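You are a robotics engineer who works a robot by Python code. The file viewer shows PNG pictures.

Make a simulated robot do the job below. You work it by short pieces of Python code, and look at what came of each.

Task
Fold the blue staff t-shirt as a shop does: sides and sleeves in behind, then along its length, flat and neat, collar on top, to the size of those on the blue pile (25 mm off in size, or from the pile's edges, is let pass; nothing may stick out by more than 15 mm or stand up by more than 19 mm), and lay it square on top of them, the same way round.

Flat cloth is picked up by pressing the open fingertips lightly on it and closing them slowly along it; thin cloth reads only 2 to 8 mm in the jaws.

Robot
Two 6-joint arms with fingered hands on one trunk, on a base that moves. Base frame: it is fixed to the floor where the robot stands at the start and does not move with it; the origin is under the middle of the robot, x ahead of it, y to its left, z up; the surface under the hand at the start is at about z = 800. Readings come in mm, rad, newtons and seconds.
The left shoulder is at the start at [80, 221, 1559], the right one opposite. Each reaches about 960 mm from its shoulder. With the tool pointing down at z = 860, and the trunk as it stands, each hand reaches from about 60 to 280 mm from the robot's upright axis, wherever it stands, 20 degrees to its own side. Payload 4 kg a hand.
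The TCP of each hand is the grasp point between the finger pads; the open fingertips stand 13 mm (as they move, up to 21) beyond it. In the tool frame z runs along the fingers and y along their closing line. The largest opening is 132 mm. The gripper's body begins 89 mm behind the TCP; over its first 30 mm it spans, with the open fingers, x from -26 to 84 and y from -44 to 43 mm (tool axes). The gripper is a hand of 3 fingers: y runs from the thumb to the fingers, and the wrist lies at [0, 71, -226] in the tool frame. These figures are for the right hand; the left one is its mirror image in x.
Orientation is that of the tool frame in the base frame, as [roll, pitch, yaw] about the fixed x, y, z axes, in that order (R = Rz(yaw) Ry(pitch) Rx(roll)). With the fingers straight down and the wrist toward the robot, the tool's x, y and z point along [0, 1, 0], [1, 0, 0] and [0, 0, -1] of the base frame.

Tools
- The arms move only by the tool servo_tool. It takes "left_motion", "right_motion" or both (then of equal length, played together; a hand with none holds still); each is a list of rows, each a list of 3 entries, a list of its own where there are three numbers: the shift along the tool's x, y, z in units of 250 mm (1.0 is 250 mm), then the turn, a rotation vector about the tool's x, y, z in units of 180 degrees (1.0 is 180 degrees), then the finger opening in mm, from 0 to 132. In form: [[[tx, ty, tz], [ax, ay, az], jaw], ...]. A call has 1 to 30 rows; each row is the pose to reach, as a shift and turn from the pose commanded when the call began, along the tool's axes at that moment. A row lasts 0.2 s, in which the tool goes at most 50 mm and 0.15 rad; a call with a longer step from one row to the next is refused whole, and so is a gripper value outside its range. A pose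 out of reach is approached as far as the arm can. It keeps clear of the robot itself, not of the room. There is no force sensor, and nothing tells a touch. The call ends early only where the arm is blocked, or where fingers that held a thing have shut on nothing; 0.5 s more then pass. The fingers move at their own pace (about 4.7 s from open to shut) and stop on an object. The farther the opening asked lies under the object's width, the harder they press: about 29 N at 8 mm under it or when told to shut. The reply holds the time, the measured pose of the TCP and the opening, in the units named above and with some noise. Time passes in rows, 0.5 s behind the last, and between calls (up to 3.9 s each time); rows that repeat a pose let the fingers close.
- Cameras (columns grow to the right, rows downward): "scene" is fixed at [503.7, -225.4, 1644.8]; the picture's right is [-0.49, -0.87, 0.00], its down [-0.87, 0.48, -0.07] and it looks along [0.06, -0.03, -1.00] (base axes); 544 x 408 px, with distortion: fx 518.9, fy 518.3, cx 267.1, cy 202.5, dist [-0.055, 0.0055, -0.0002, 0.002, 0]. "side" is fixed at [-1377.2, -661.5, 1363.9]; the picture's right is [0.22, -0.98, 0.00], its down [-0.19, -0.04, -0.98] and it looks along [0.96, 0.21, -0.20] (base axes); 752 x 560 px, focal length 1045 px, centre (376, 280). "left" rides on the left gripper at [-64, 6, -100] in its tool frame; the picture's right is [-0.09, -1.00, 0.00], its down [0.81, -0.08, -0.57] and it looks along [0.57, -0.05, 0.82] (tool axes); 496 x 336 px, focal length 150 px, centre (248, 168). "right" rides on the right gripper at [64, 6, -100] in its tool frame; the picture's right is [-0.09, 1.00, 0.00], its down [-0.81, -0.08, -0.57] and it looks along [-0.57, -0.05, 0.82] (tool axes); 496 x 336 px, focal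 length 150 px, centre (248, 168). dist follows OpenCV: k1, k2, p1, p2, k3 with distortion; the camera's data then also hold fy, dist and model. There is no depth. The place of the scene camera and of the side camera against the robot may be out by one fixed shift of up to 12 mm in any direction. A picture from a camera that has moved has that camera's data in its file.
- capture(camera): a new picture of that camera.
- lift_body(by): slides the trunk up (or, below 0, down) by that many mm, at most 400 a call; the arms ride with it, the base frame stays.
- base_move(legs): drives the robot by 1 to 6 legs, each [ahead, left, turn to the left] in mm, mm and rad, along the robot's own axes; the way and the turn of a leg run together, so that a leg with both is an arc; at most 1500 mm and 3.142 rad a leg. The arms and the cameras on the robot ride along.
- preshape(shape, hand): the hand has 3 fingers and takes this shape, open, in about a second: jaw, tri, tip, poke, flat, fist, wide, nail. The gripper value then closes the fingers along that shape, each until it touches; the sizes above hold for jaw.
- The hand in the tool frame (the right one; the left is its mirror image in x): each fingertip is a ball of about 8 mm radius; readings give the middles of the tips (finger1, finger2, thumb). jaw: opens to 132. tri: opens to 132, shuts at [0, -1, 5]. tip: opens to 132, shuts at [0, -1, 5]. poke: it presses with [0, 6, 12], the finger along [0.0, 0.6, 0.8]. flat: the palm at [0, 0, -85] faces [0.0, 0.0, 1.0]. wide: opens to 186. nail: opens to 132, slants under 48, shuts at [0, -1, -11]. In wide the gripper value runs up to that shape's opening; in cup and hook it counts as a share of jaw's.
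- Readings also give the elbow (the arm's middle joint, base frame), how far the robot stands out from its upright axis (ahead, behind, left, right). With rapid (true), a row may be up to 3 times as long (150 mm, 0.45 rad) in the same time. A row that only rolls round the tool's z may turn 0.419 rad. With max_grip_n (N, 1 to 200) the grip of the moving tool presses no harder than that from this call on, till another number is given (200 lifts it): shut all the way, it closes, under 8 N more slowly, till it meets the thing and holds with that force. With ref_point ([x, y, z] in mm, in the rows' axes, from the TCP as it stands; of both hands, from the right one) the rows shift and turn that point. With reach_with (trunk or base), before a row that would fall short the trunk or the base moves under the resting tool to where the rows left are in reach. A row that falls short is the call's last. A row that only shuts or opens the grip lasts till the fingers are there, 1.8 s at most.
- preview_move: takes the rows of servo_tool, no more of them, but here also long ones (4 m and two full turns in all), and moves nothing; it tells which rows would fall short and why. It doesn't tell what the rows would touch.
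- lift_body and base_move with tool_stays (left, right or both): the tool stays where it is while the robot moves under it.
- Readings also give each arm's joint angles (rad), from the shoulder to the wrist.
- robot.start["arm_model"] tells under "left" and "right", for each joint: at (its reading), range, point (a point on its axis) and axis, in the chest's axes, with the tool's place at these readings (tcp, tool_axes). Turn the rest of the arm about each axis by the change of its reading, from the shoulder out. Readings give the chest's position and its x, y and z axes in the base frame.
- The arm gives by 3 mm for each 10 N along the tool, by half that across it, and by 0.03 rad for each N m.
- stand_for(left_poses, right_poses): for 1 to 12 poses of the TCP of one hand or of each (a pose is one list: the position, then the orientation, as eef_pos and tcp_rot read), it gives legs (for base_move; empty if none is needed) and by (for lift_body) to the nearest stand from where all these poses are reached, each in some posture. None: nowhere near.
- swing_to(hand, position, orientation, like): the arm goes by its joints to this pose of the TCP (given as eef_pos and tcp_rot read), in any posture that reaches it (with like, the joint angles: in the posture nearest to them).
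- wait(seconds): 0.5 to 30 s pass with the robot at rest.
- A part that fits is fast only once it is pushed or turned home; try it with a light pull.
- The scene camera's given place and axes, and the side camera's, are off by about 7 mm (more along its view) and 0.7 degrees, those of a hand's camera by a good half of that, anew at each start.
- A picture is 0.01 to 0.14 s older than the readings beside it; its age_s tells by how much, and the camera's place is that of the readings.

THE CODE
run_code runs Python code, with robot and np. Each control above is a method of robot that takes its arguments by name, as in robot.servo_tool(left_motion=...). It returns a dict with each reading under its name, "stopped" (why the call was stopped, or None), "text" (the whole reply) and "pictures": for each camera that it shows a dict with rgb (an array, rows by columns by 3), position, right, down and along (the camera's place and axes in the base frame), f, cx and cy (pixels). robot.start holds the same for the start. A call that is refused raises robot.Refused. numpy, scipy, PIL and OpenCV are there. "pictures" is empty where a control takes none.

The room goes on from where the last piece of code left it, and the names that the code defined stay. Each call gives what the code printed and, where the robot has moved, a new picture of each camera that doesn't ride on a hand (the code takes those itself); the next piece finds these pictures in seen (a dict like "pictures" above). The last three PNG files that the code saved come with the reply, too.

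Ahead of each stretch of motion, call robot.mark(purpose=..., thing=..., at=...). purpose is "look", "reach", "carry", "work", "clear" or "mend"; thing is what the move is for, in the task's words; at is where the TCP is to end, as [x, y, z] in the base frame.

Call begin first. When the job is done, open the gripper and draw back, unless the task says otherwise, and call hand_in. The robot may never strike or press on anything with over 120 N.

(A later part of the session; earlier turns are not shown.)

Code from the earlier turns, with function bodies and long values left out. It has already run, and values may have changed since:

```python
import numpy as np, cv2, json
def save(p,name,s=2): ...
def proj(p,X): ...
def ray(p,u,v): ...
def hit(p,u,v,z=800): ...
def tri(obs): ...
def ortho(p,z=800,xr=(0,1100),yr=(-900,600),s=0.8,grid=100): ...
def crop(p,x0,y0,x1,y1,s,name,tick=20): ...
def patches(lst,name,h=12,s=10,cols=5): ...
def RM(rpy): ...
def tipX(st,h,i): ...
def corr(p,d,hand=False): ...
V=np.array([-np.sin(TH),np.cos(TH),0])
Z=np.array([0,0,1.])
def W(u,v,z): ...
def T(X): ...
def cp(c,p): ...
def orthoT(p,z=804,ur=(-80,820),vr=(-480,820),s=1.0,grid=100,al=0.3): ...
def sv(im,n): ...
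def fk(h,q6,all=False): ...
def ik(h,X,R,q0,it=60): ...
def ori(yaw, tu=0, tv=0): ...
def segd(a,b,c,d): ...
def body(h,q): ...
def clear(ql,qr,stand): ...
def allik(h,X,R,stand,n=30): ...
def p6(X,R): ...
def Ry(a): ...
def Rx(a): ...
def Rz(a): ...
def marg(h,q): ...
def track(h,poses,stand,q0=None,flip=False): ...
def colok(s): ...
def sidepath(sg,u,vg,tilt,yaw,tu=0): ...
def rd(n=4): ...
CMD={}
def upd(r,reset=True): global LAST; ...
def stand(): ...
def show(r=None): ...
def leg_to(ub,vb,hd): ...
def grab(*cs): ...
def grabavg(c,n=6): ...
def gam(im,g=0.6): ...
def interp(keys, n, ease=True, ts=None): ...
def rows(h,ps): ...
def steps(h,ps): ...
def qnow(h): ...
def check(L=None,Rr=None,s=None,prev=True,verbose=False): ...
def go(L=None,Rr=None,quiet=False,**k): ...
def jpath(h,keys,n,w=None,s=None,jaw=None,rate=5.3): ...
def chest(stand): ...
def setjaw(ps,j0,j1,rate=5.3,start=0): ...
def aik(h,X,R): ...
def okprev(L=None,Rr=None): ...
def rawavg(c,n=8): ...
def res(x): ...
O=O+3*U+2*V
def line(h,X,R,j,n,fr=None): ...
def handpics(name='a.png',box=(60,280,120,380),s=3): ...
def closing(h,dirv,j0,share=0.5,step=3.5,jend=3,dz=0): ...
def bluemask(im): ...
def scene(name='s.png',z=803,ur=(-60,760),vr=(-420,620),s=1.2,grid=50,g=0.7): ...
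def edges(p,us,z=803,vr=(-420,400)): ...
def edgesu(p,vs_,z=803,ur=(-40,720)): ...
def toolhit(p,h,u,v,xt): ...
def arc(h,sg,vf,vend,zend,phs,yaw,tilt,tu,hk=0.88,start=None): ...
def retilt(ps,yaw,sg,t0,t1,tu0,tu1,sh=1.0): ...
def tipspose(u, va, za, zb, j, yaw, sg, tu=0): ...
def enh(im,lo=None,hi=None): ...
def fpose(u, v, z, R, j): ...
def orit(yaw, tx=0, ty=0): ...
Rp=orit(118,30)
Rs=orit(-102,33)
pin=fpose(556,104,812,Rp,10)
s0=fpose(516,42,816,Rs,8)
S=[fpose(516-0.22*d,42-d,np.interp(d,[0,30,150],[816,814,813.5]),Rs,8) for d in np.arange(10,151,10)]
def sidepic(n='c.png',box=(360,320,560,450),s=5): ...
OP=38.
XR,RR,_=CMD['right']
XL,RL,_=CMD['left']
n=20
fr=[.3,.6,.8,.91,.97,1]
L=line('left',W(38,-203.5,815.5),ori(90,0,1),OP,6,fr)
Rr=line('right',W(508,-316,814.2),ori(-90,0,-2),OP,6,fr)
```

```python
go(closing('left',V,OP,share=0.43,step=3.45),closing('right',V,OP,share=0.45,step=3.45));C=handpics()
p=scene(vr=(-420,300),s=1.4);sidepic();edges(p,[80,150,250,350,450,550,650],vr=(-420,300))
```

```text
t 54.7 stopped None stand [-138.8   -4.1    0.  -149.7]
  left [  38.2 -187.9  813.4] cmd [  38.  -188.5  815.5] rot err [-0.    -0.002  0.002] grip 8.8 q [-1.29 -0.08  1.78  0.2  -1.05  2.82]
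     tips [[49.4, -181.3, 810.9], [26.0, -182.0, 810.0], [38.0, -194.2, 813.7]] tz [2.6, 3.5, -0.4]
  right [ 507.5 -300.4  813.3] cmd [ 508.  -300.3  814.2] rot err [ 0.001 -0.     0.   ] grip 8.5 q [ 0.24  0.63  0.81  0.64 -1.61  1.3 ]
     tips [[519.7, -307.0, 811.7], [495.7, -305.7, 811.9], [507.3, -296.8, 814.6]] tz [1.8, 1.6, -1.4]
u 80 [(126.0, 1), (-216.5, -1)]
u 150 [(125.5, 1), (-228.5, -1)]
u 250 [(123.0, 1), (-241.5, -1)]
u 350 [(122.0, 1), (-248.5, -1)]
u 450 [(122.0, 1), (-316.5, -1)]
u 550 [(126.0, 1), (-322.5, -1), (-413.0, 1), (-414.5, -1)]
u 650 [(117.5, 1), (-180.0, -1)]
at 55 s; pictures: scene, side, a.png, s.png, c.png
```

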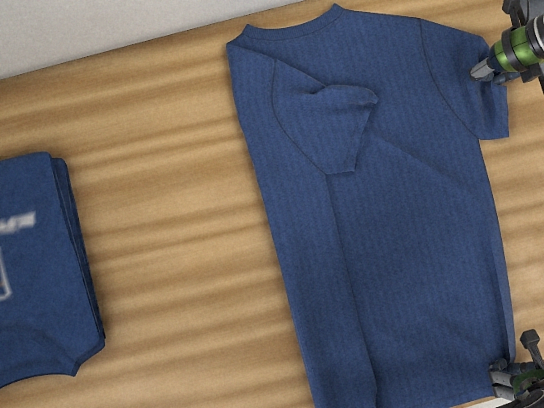

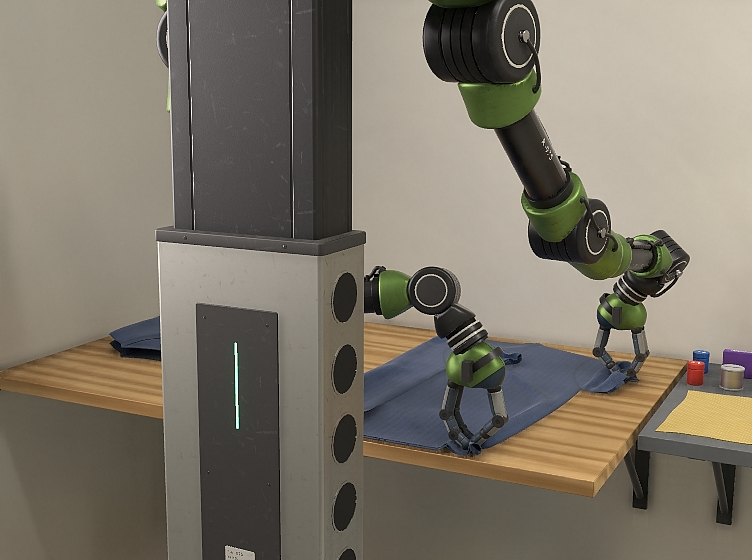

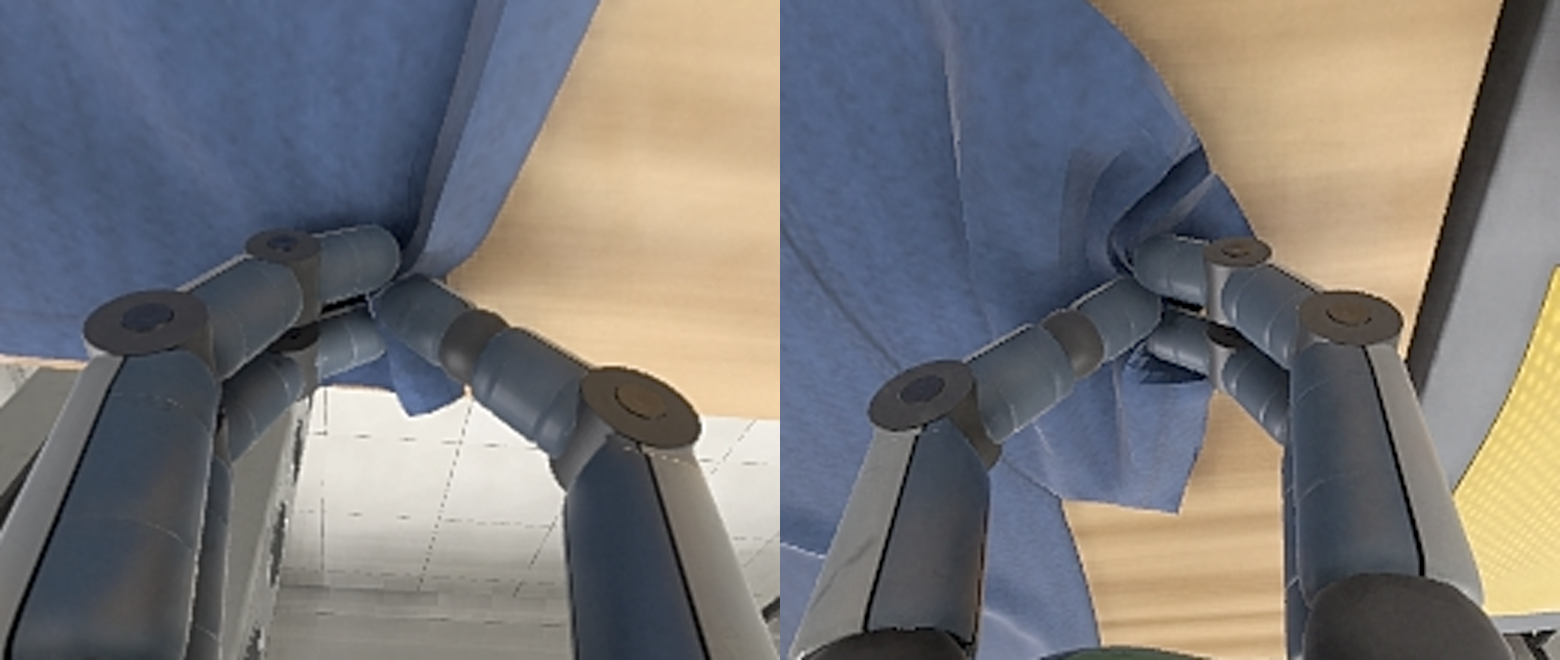

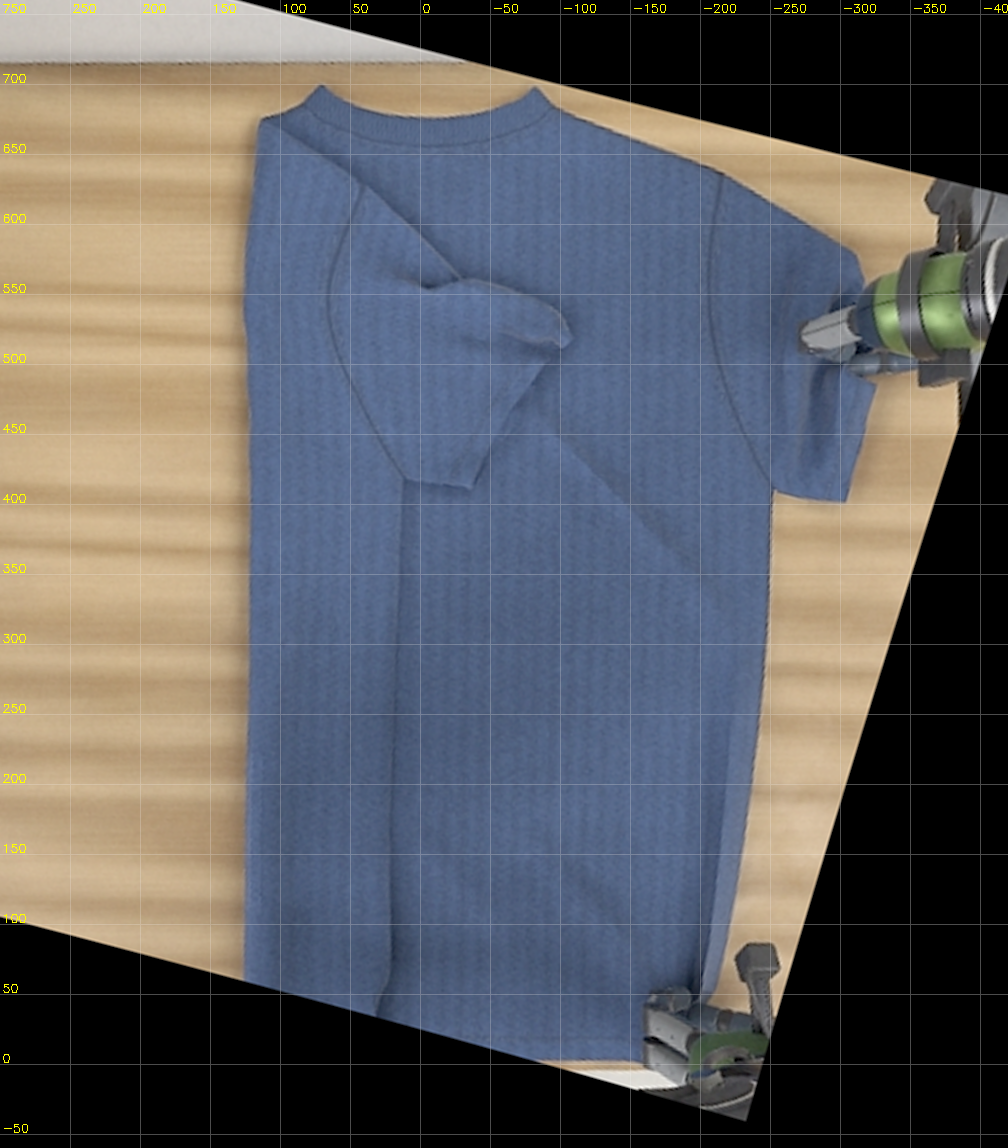

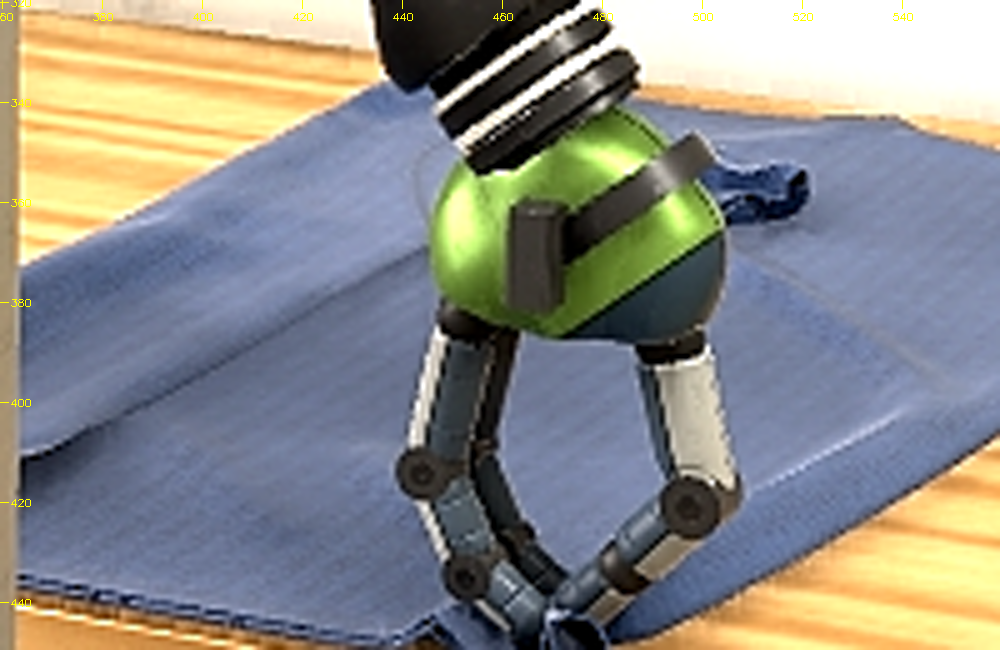

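```python
G1=dict(CMD)
def arc2(h,sg,vend,zend,du,phs,yaw,tilt,tu,hk,start):
    X0=T(start[0]);vf=(sg*X0[1]+vend)/2;r=sg*X0[1]-vf;out=[]
    for ph in np.radians(phs):
        f=ph/np.pi
        out.append((W(X0[0]+du*min(1,1.5*f),sg*(vf+r*np.cos(ph)),X0[2]+(zend-X0[2])*f+hk*r*np.sin(ph)),ori(yaw,tu*(0.6*np.sin(min(ph,np.pi/2))+0.4*max(0,2*f-1)),sg*tilt*f),0.))
    return out
phs=np.r_[4,11,np.arange(20,170,9.2),173,178,180];print(len(phs))
Rr=arc2('right',-1,30,831,8,phs,-90,38,18,0.7,G1['right']);L=arc2('left',-1,104,826,0,phs,90,40,0,0.8,G1['left'])
check(L,Rr,prev=False)
if okprev(L,Rr):
    robot.mark(purpose='work',thing='fold the right side and sleeve of the t-shirt in',at=Rr[-1][0].tolist())
    go(L,Rr);p=scene(vr=(-300,300),s=1.4);C=handpics(box=(0,336,0,496),s=1.6);sidepic();edges(p,[80,150,250,350,450,550,650],vr=(-300,300))
```

```text
22
left steps (np.float64(6.8), 0.036) margins [0.19, 0.2, 0.22, 0.24, 0.26, 0.28, 0.32, 0.36, 0.4, 0.46, 0.51, 0.5, 0.5, 0.51, 0.52, 0.51, 0.51, 0.52, 0.54, 0.55, 0.56, 0.57] ('dq', np.float64(0.13))
right steps (np.float64(21.7), 0.044) margins [0.37, 0.35, 0.33, 0.31, 0.31, 0.3, 0.31, 0.31, 0.32, 0.33, 0.35, 0.38, 0.41, 0.45, 0.49, 0.53, 0.58, 0.64, 0.67, 0.62, 0.58, 0.56] ('dq', np.float64(0.11))
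clear arms/column/wall (76, 129, 115)
t 60.4 stopped None stand [-138.8   -4.1    0.  -149.8]
  left [  38.3 -102.7  823.1] cmd [  38. -104.  826.] rot err [-0.004  0.002  0.003] grip 8.5 q [-0.89 -0.55  1.88  1.58 -0.67  1.41]
     tips [[50.4, -100.1, 817.5], [26.1, -100.4, 816.6], [38.2, -107.2, 827.4]] tz [2.6, 3.5, -0.4]
  right [515.6 -29.7 830. ] cmd [516. -30. 831.] rot err [ 0.001 -0.003  0.002] grip 8.4 q [-0.49  0.58  0.89 -0.06 -1.23  1.88]
     tips [[527.9, -32.8, 834.3], [504.8, -36.9, 829.1], [515.0, -26.1, 828.8]] tz [2.4, 1.6, -1.4]
u 80 [(126.5, 1), (-33.5, -1), (-61.5, 1), (-159.5, -1)]
u 150 [(125.5, 1), (-115.5, -1)]
u 250 [(123.5, 1), (-81.5, -1), (-94.5, 1), (-117.0, -1)]
u 350 [(122.0, 1), (-30.5, -1), (-111.5, 1), (-157.5, -1)]
u 450 [(121.5, 1), (50.5, -1), (-85.5, 1), (-158.5, -1)]
u 550 [(125.0, 1), (31.0, -1), (23.0, 1), (10.0, -1), (-26.0, 1), (-162.0, -1)]
u 650 [(116.0, 1), (-165.0, -1)]
at 60 s; pictures: scene, side, s.png, a.png, c.png
```

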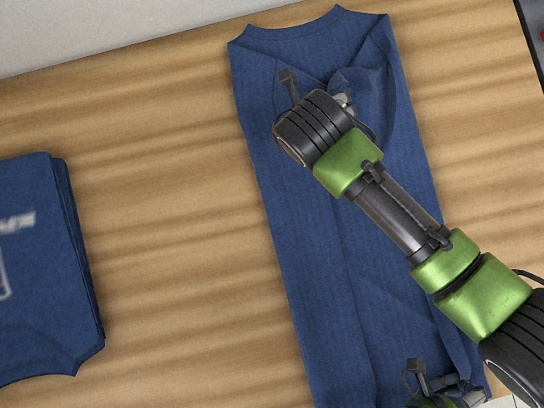

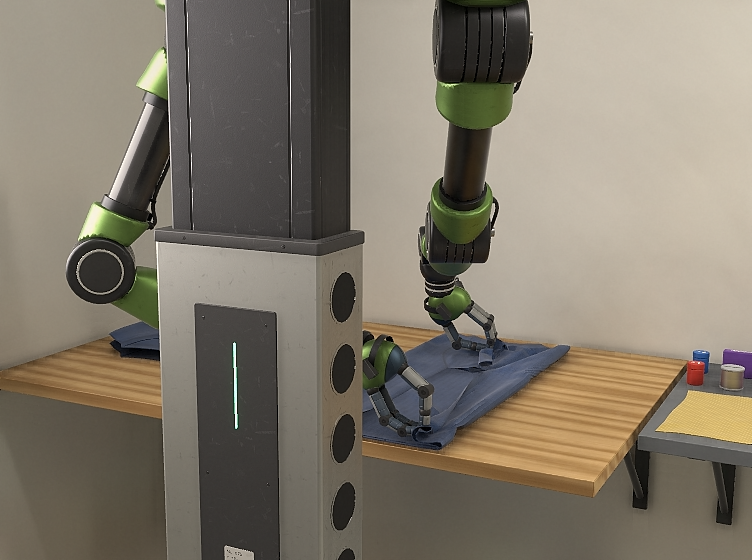

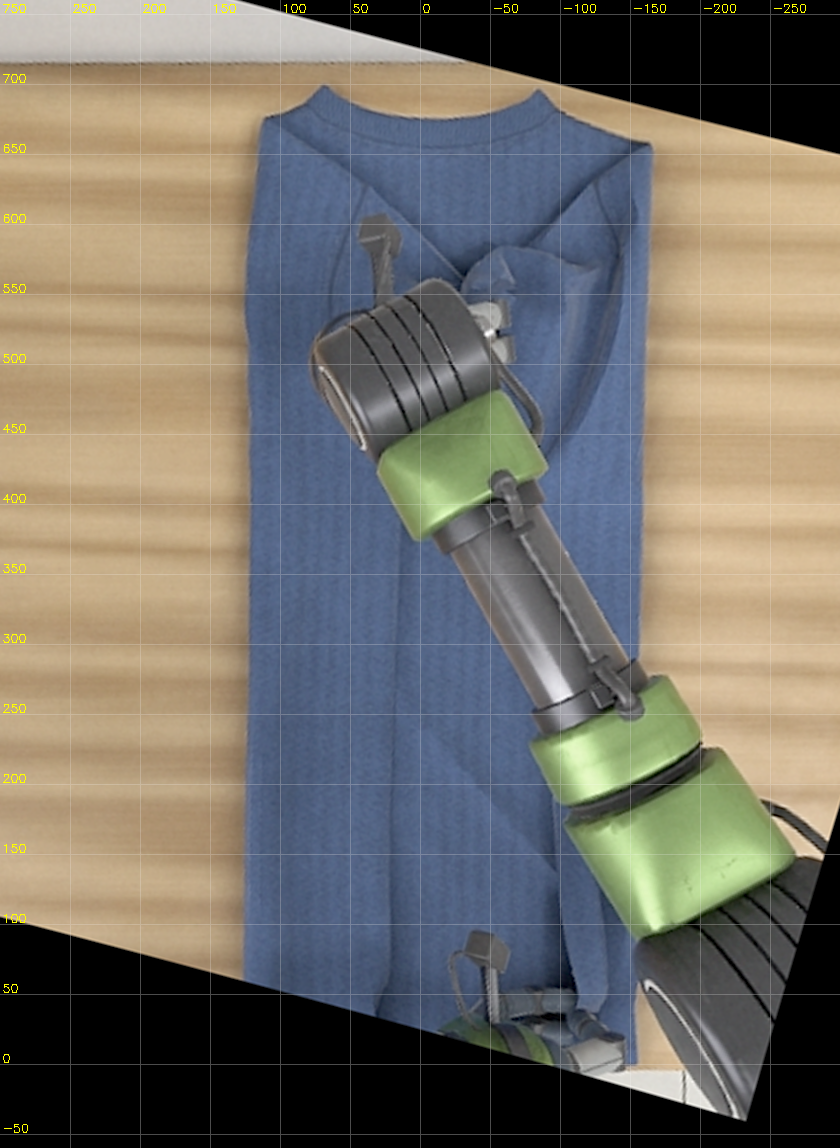

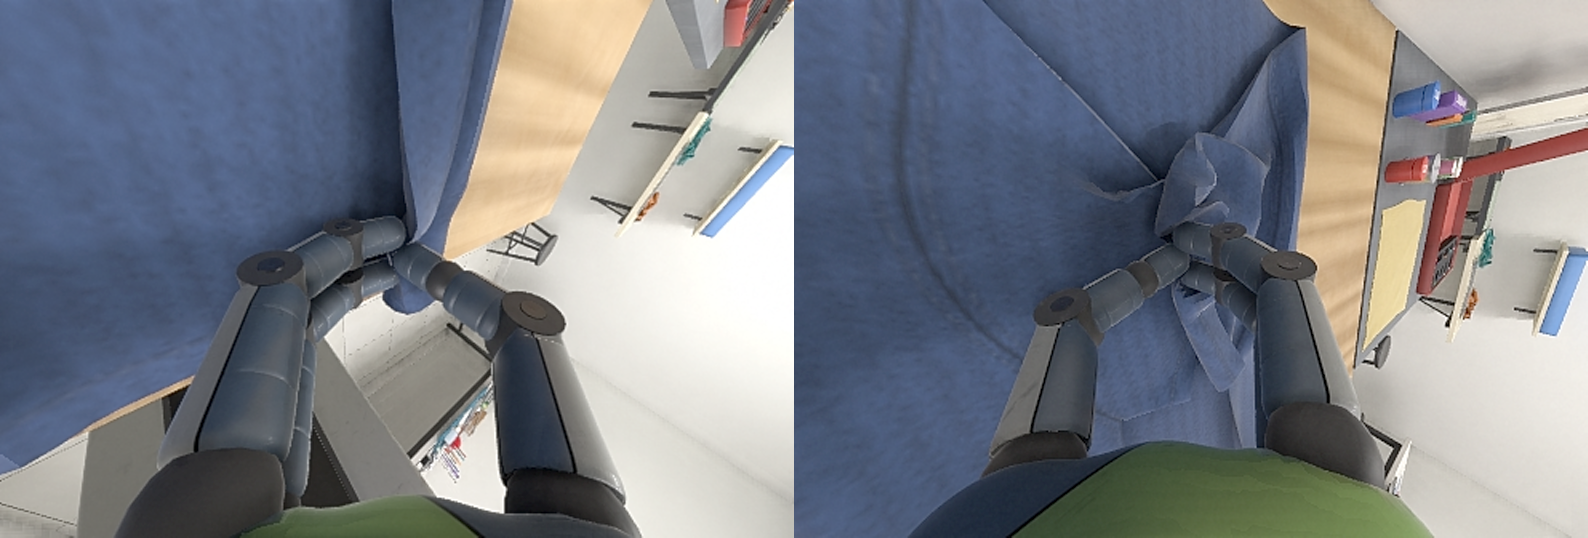

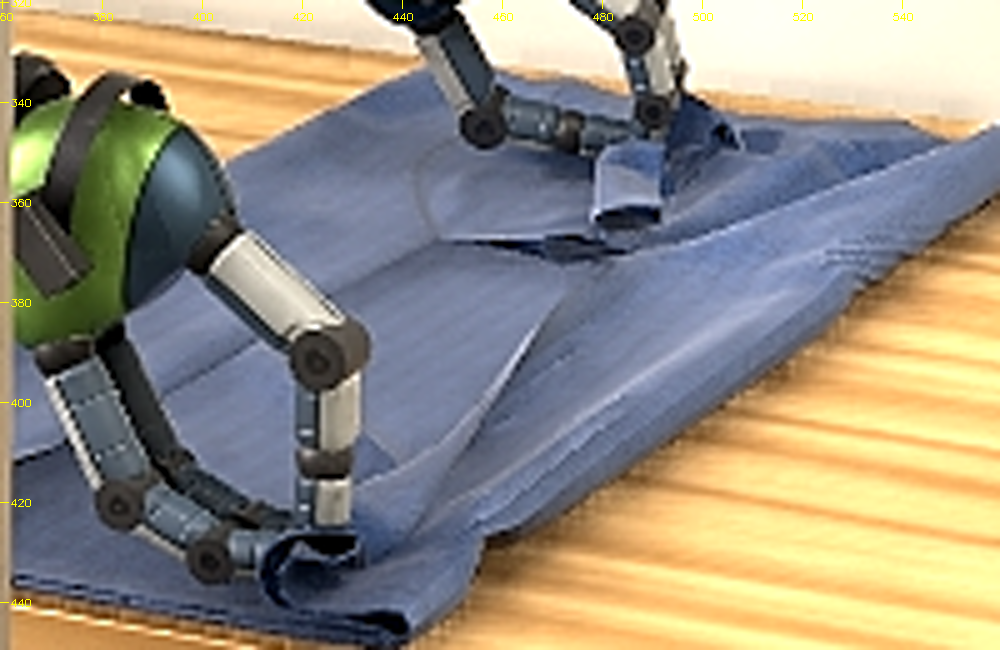

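```python
X,R,_=CMD['right']
js=[8,13,18,23,28,33,38,43,46,46,46,46,46,46]
Rr=[(X+R[:,1]*max(0,j-10)*0.42+Z*min(4,i),R,float(j)) for i,j in enumerate(js)]
k0=tipspose(38,108,829,818.5,26,90,-1,0);k1=tipspose(38,92,823.5,819,26,90,-1,0);k2=tipspose(38,66,822,819,26,90,-1,0)
L=setjaw(interp([CMD['left'],k0],8,ease=False),5,26,4)+interp([k0,k1,k2],6,ease=False)
check(L,Rr,prev=False)
if okprev(L,Rr):
    robot.mark(purpose='clear',thing='let go of the folded right side',at=Rr[-1][0].tolist())
    go(L,Rr);p=scene(vr=(-300,300),s=1.4);C=handpics(box=(0,336,0,496),s=1.6);sidepic(box=(360,310,590,460));edges(p,[20,80,150,250,350,450,550,650],vr=(-300,300))
```

```text
left steps (np.float64(14.4), 0.056) margins [0.54, 0.53, 0.53, 0.54, 0.53, 0.51, 0.49, 0.48, 0.48, 0.48, 0.47, 0.45, 0.45, 0.43] ('dq', np.float64(0.15))
right steps (np.float64(2.8), 0.0) margins [0.56, 0.57, 0.58, 0.6, 0.61, 0.62, 0.63, 0.64, 0.65, 0.65, 0.65, 0.65, 0.65, 0.65] ('dq', np.float64(0.01))
clear arms/column/wall (59, 130, 140)
t 63.8 stopped None stand [-138.8   -4.1    0.  -149.8]
  left [ 38.  -43.4 821.8] cmd [ 38.  -44.2 825. ] rot err [-0.     0.     0.002] grip 27.0 q [-1.06 -0.49  2.12  0.42 -0.97  2.51]
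     tips [[49.8, -22.9, 815.3], [26.3, -22.3, 815.0], [37.9, -65.6, 819.5]] tz [5.1, 5.3, 3.8]
  right [515.9 -42.  842.7] cmd [516.  -41.9 844.3] rot err [ 0.001 -0.003  0.002] grip 44.7 q [-0.47  0.55  0.98 -0.06 -1.29  1.85]
     tips [[528.8, -66.7, 861.2], [505.6, -70.7, 855.3], [517.1, -19.0, 820.0]] tz [4.5, 4.2, 4.0]
u 20 [(-28.5, 1), (-57.0, -1), (-71.0, 1), (-105.0, -1), (-118.5, 1), (-132.5, -1), (-210.0, 1), (-216.0, -1)]
u 80 [(126.5, 1), (-52.5, -1), (-71.0, 1), (-140.0, -1), (-165.0, 1), (-170.0, -1)]
u 150 [(125.5, 1), (-125.0, -1)]
u 250 [(123.5, 1), (-99.5, -1), (-109.0, 1), (-131.0, -1), (-137.0, 1), (-138.0, -1)]
u 350 [(122.0, 1), (-47.0, -1), (-71.0, 1), (-74.0, -1), (-129.0, 1), (-158.5, -1)]
u 450 [(121.5, 1), (29.5, -1), (-105.0, 1), (-160.5, -1)]
u 550 [(125.0, 1), (15.0, -1), (-51.0, 1), (-84.0, -1), (-95.5, 1), (-164.0, -1)]
u 650 [(116.0, 1), (-166.0, -1)]
at 64 s; pictures: scene, side, s.png, a.png, c.png
```

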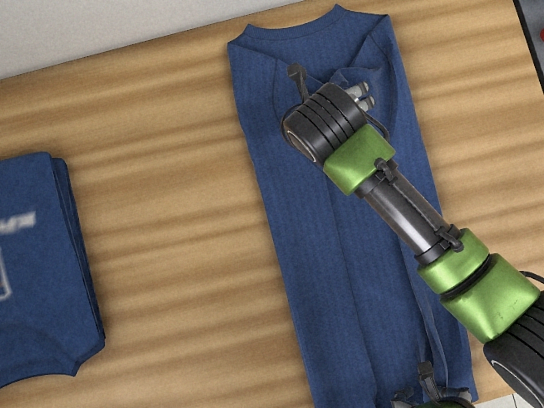

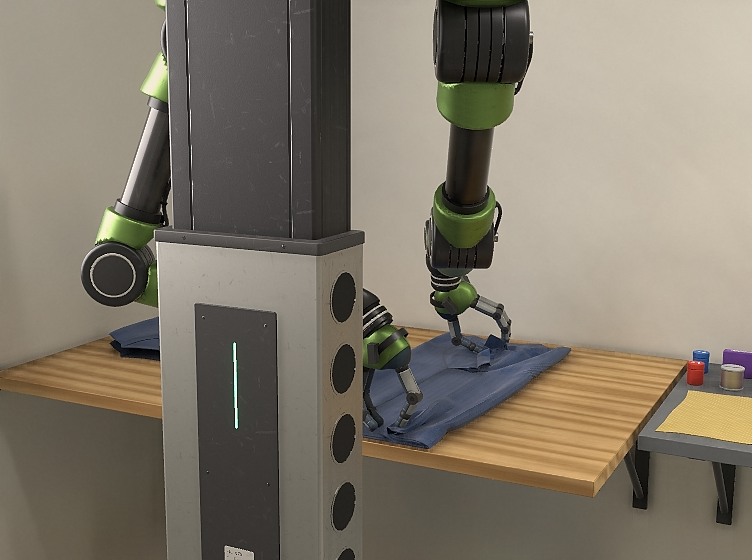

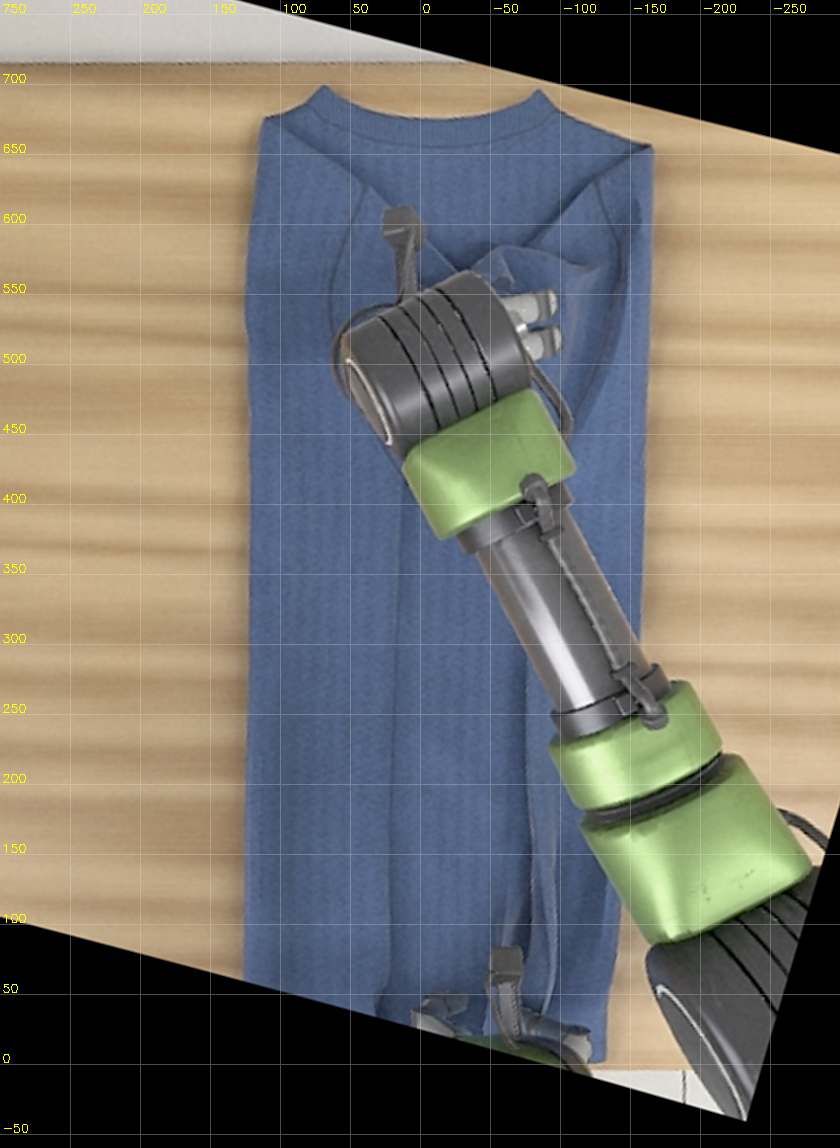

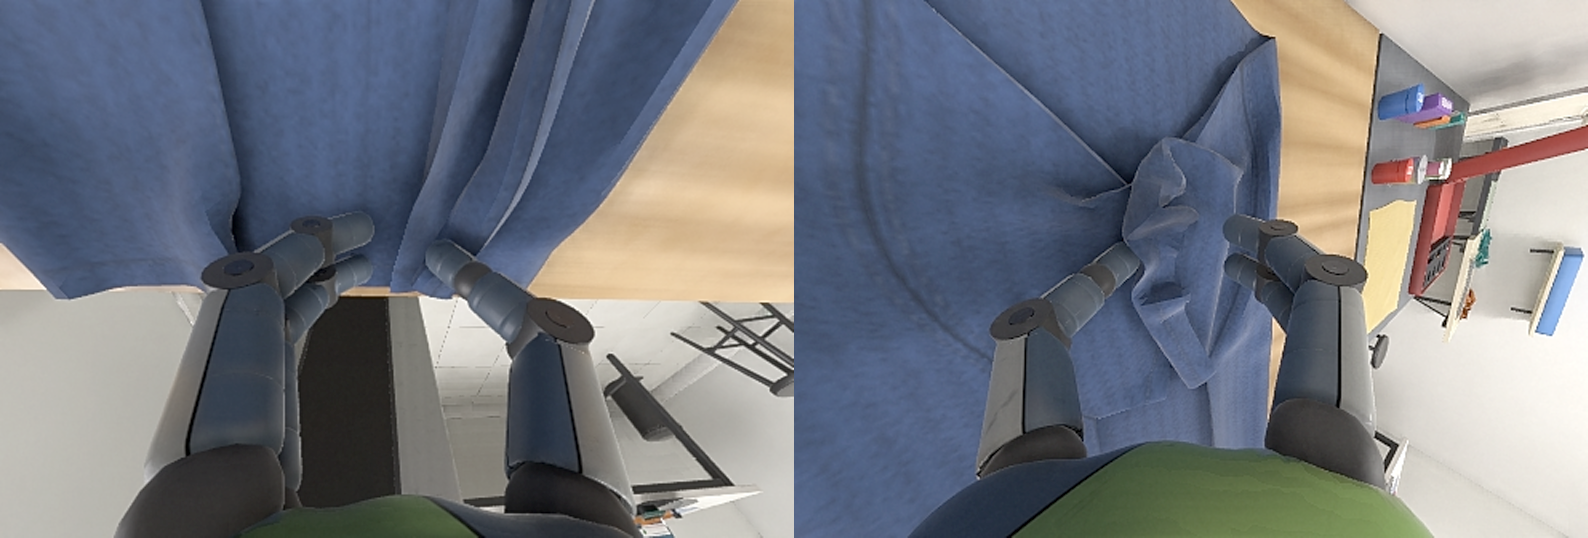

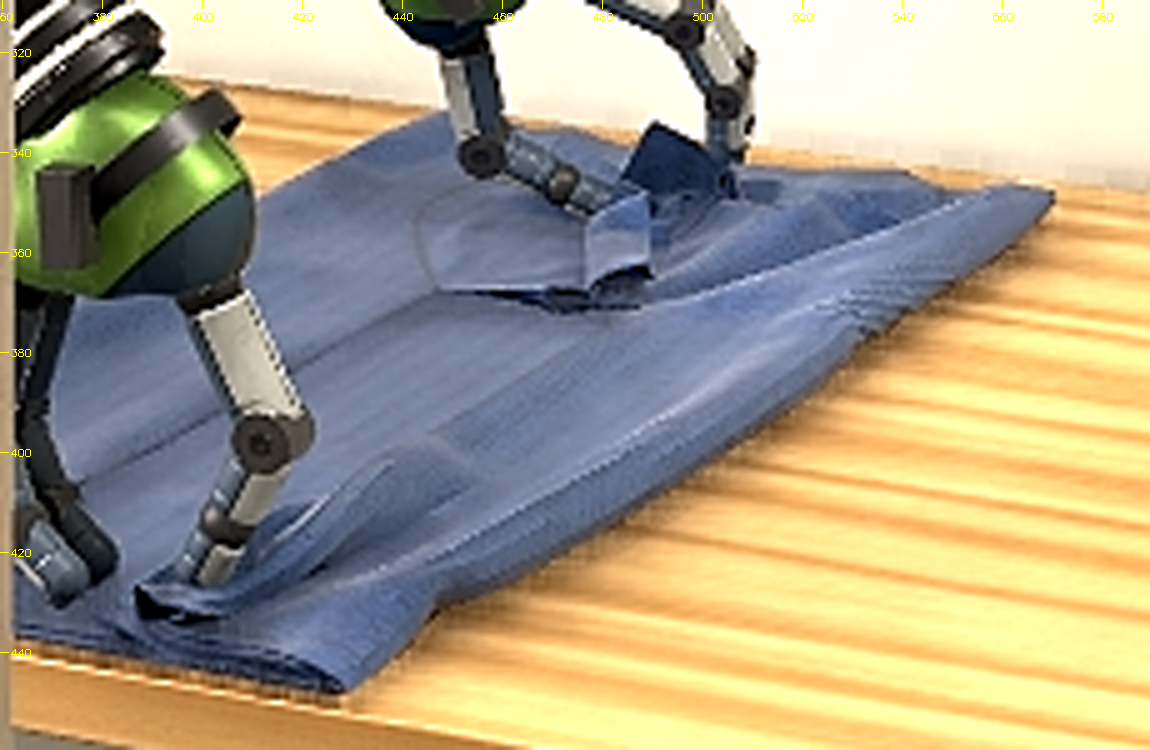

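```python
X,R,_=CMD['left']
L=[(X-V*d+Z*dz,R,26.) for d,dz in [(3,-1),(7,-1.5),(12,-1.5),(17,-1.5),(21,-1.5),(24,-1.5),(24,6),(26,18)]]
L+=setjaw(interp([L[-1],(W(42,-100,856),ori(90,0,0),10)],6,ease=False),26,10,4)
X,R,_=CMD['right']
Rp2=orit(-118,30)
Rr=interp([CMD['right'],(X+V*16+Z*16,R,46),(W(518,-30,895),ori(-95,12,-18),40),fpose(552,-138,850,Rp2,10)],14)
Rr=setjaw(Rr,46,10,5.2,start=6)
check(L,Rr,prev=False)
if okprev(L,Rr):
    robot.mark(purpose='mend',thing='right hem corner of the t-shirt, pulled in while letting go',at=L[5][0].tolist())
    go(L,Rr);p=scene(vr=(-300,300),s=1.4);C=handpics(box=(0,336,0,496),s=1.6);sidepic(box=(360,310,590,460));edges(p,[20,80,150,250,350,450,550,650],vr=(-300,300))
```

```text
left steps (np.float64(12.2), 0.012) margins [0.44, 0.44, 0.45, 0.44, 0.42, 0.42, 0.41, 0.39, 0.36, 0.34, 0.32, 0.31, 0.29, 0.28] ('dq', np.float64(0.03))
right steps (np.float64(20.2), 0.112) margins [0.65, 0.64, 0.61, 0.59, 0.6, 0.62, 0.66, 0.69, 0.72, 0.75, 0.78, 0.8, 0.74, 0.69] ('dq', np.float64(0.13))
clear arms/column/wall (67, 129, 99)
t 68.0 stopped None stand [-138.8   -4.1    0.  -149.8]
  left [ 42.  -99.6 852.5] cmd [  42. -100.  856.] rot err [-0.    -0.002  0.002] grip 10.1 q [-1.18 -0.3   2.1   0.27 -1.15  2.72]
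     tips [[53.4, -86.6, 847.4], [29.9, -86.6, 847.3], [42.5, -113.4, 848.4]] tz [5.1, 5.2, 4.1]
  right [ 556.1 -130.6  859.4] cmd [ 556.1 -130.3  860.8] rot err [-0.002  0.002  0.003] grip 9.5 q [ 0.11  0.46  1.02  1.23 -1.18  1.62]
     tips [[562.7, -144.2, 848.0], [541.7, -132.8, 848.1], [562.4, -118.3, 863.5]] tz [5.5, 5.4, 3.3]
u 20 [(-16.0, 1), (-74.0, -1), (-95.0, 1), (-139.5, -1), (-163.0, 1), (-164.5, -1)]
u 80 [(126.5, 1), (-150.5, -1)]
u 150 [(125.5, 1), (-151.5, -1)]
u 250 [(123.5, 1), (-155.0, -1)]
u 350 [(122.5, 1), (-158.5, -1)]
u 450 [(122.0, 1), (-160.5, -1)]
u 550 [(125.5, 1), (-169.0, -1), (-171.0, 1), (-183.0, -1), (-210.5, 1), (-218.5, -1), (-288.5, 1), (-291.0, -1)]
u 650 [(116.0, 1), (-166.0, -1)]
at 68 s; pictures: scene, side, s.png, a.png, c.png
```

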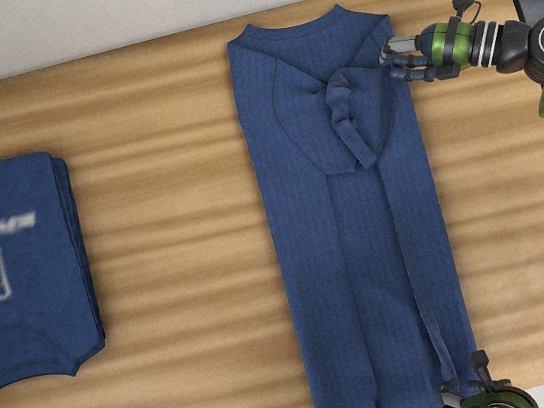

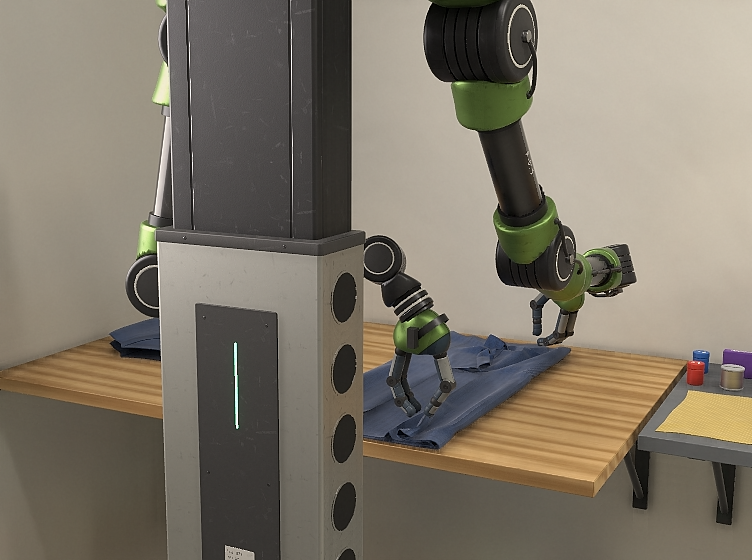

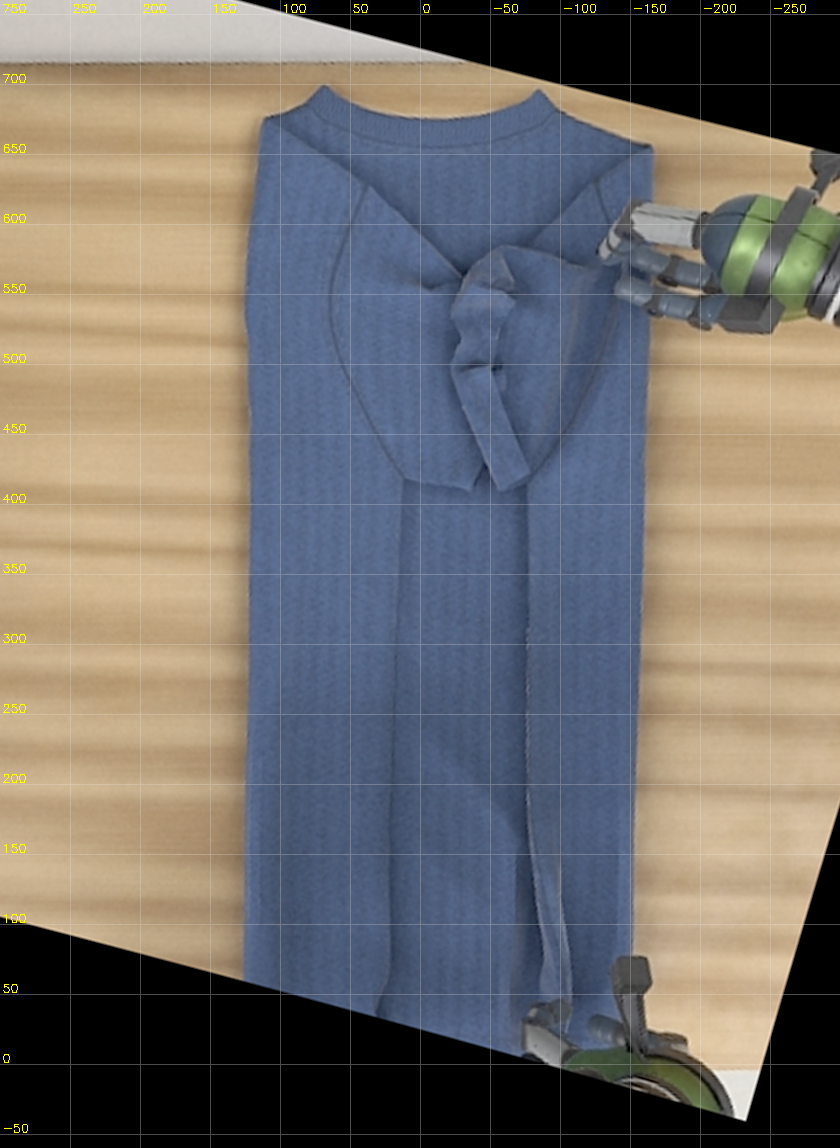

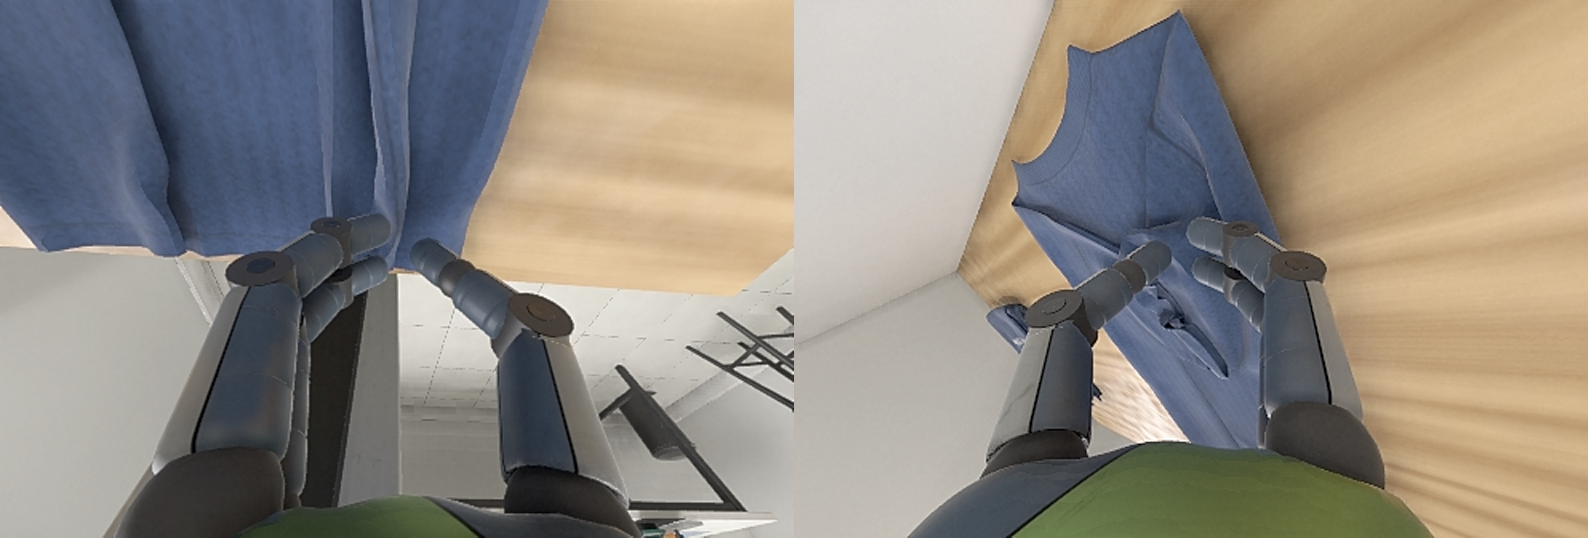

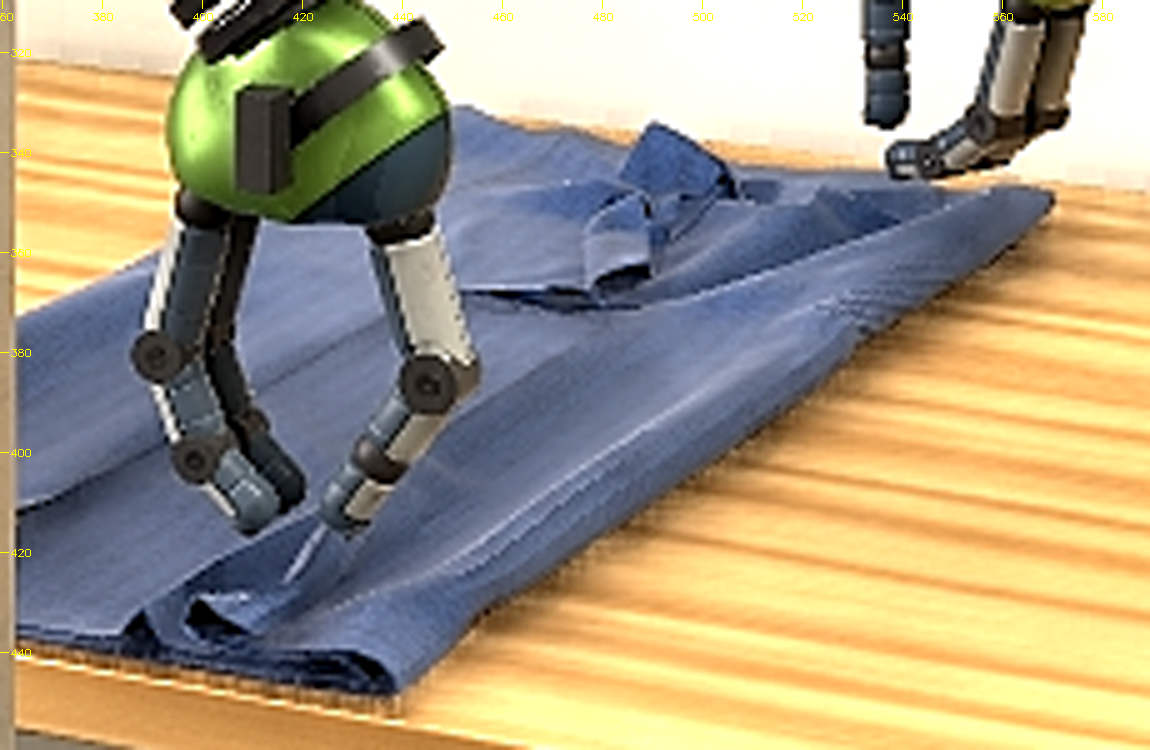

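```python
OFF={'left':3.3,'right':1.4}
def two(h,u,va,za,vb,zb,yaw=90):
    # thumb centre at (va,za), fingers' centres at (vb,zb)
    d=np.hypot(vb-va,zb-za);j=d-17
    tx=-np.degrees(np.arctan2(zb-za,abs(vb-va))+np.arctan2(1,d))
    R=orit(yaw,tx);return (W(u,va,za+OFF[h])-R@np.array([0,-9-j/2,4]),R,float(j))
a=two('left',50,-135,812,-113,813.2)
L=setjaw(interp([CMD['left'],(a[0]+Z*14,a[1],5),a],6),10,a[2],5)
for f in np.arange(1,13)/12: L.append(two('left',50,-135-7*f,812,-113+53*f,813.2+0.8*f))
L+=[L[-1]]*2
check(L,None,prev=False);print([round(p[2]) for p in L])
if okprev(L):
    robot.mark(purpose='mend',thing='upright right hem edge of the t-shirt',at=L[-1][0].tolist())
    go(L);C=handpics(box=(0,336,0,496),s=1.6);sidepic(box=(360,310,590,460))
```

```text
left steps (np.float64(10.9), 0.032) margins [0.27, 0.25, 0.24, 0.23, 0.24, 0.24, 0.25, 0.26, 0.27, 0.27, 0.28, 0.28, 0.29, 0.29, 0.3, 0.3, 0.31, 0.31, 0.31, 0.31] ('dq', np.float64(0.05))
clear arms/column/wall (60, 129, 99)
[5, 5, 5, 5, 5, 5, 10, 15, 20, 25, 30, 35, 40, 45, 50, 55, 60, 65, 65, 65]
t 72.7 stopped None stand [-138.8   -4.1    0.  -149.8]
  left [ 50.1 -99.5 817.9] cmd [  50.  -100.7  820.8] rot err [-0.011 -0.     0.002] grip 66.6 q [-1.17 -0.27  1.98  0.27 -1.11  2.69]
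     tips [[61.4, -59.3, 815.3], [38.0, -56.3, 814.7], [50.4, -141.9, 812.3]] tz [4.5, 5.3, 3.6]
  right [ 556.3 -130.1  859.4] cmd [ 556.1 -130.3  860.8] rot err [-0.002  0.002  0.003] grip 9.5 q [ 0.11  0.46  1.02  1.23 -1.18  1.62]
     tips [[562.9, -143.7, 848.0], [541.9, -132.3, 848.1], [562.6, -117.8, 863.5]] tz [5.5, 5.4, 3.3]
at 73 s; pictures: scene, side, a.png, c.png
```

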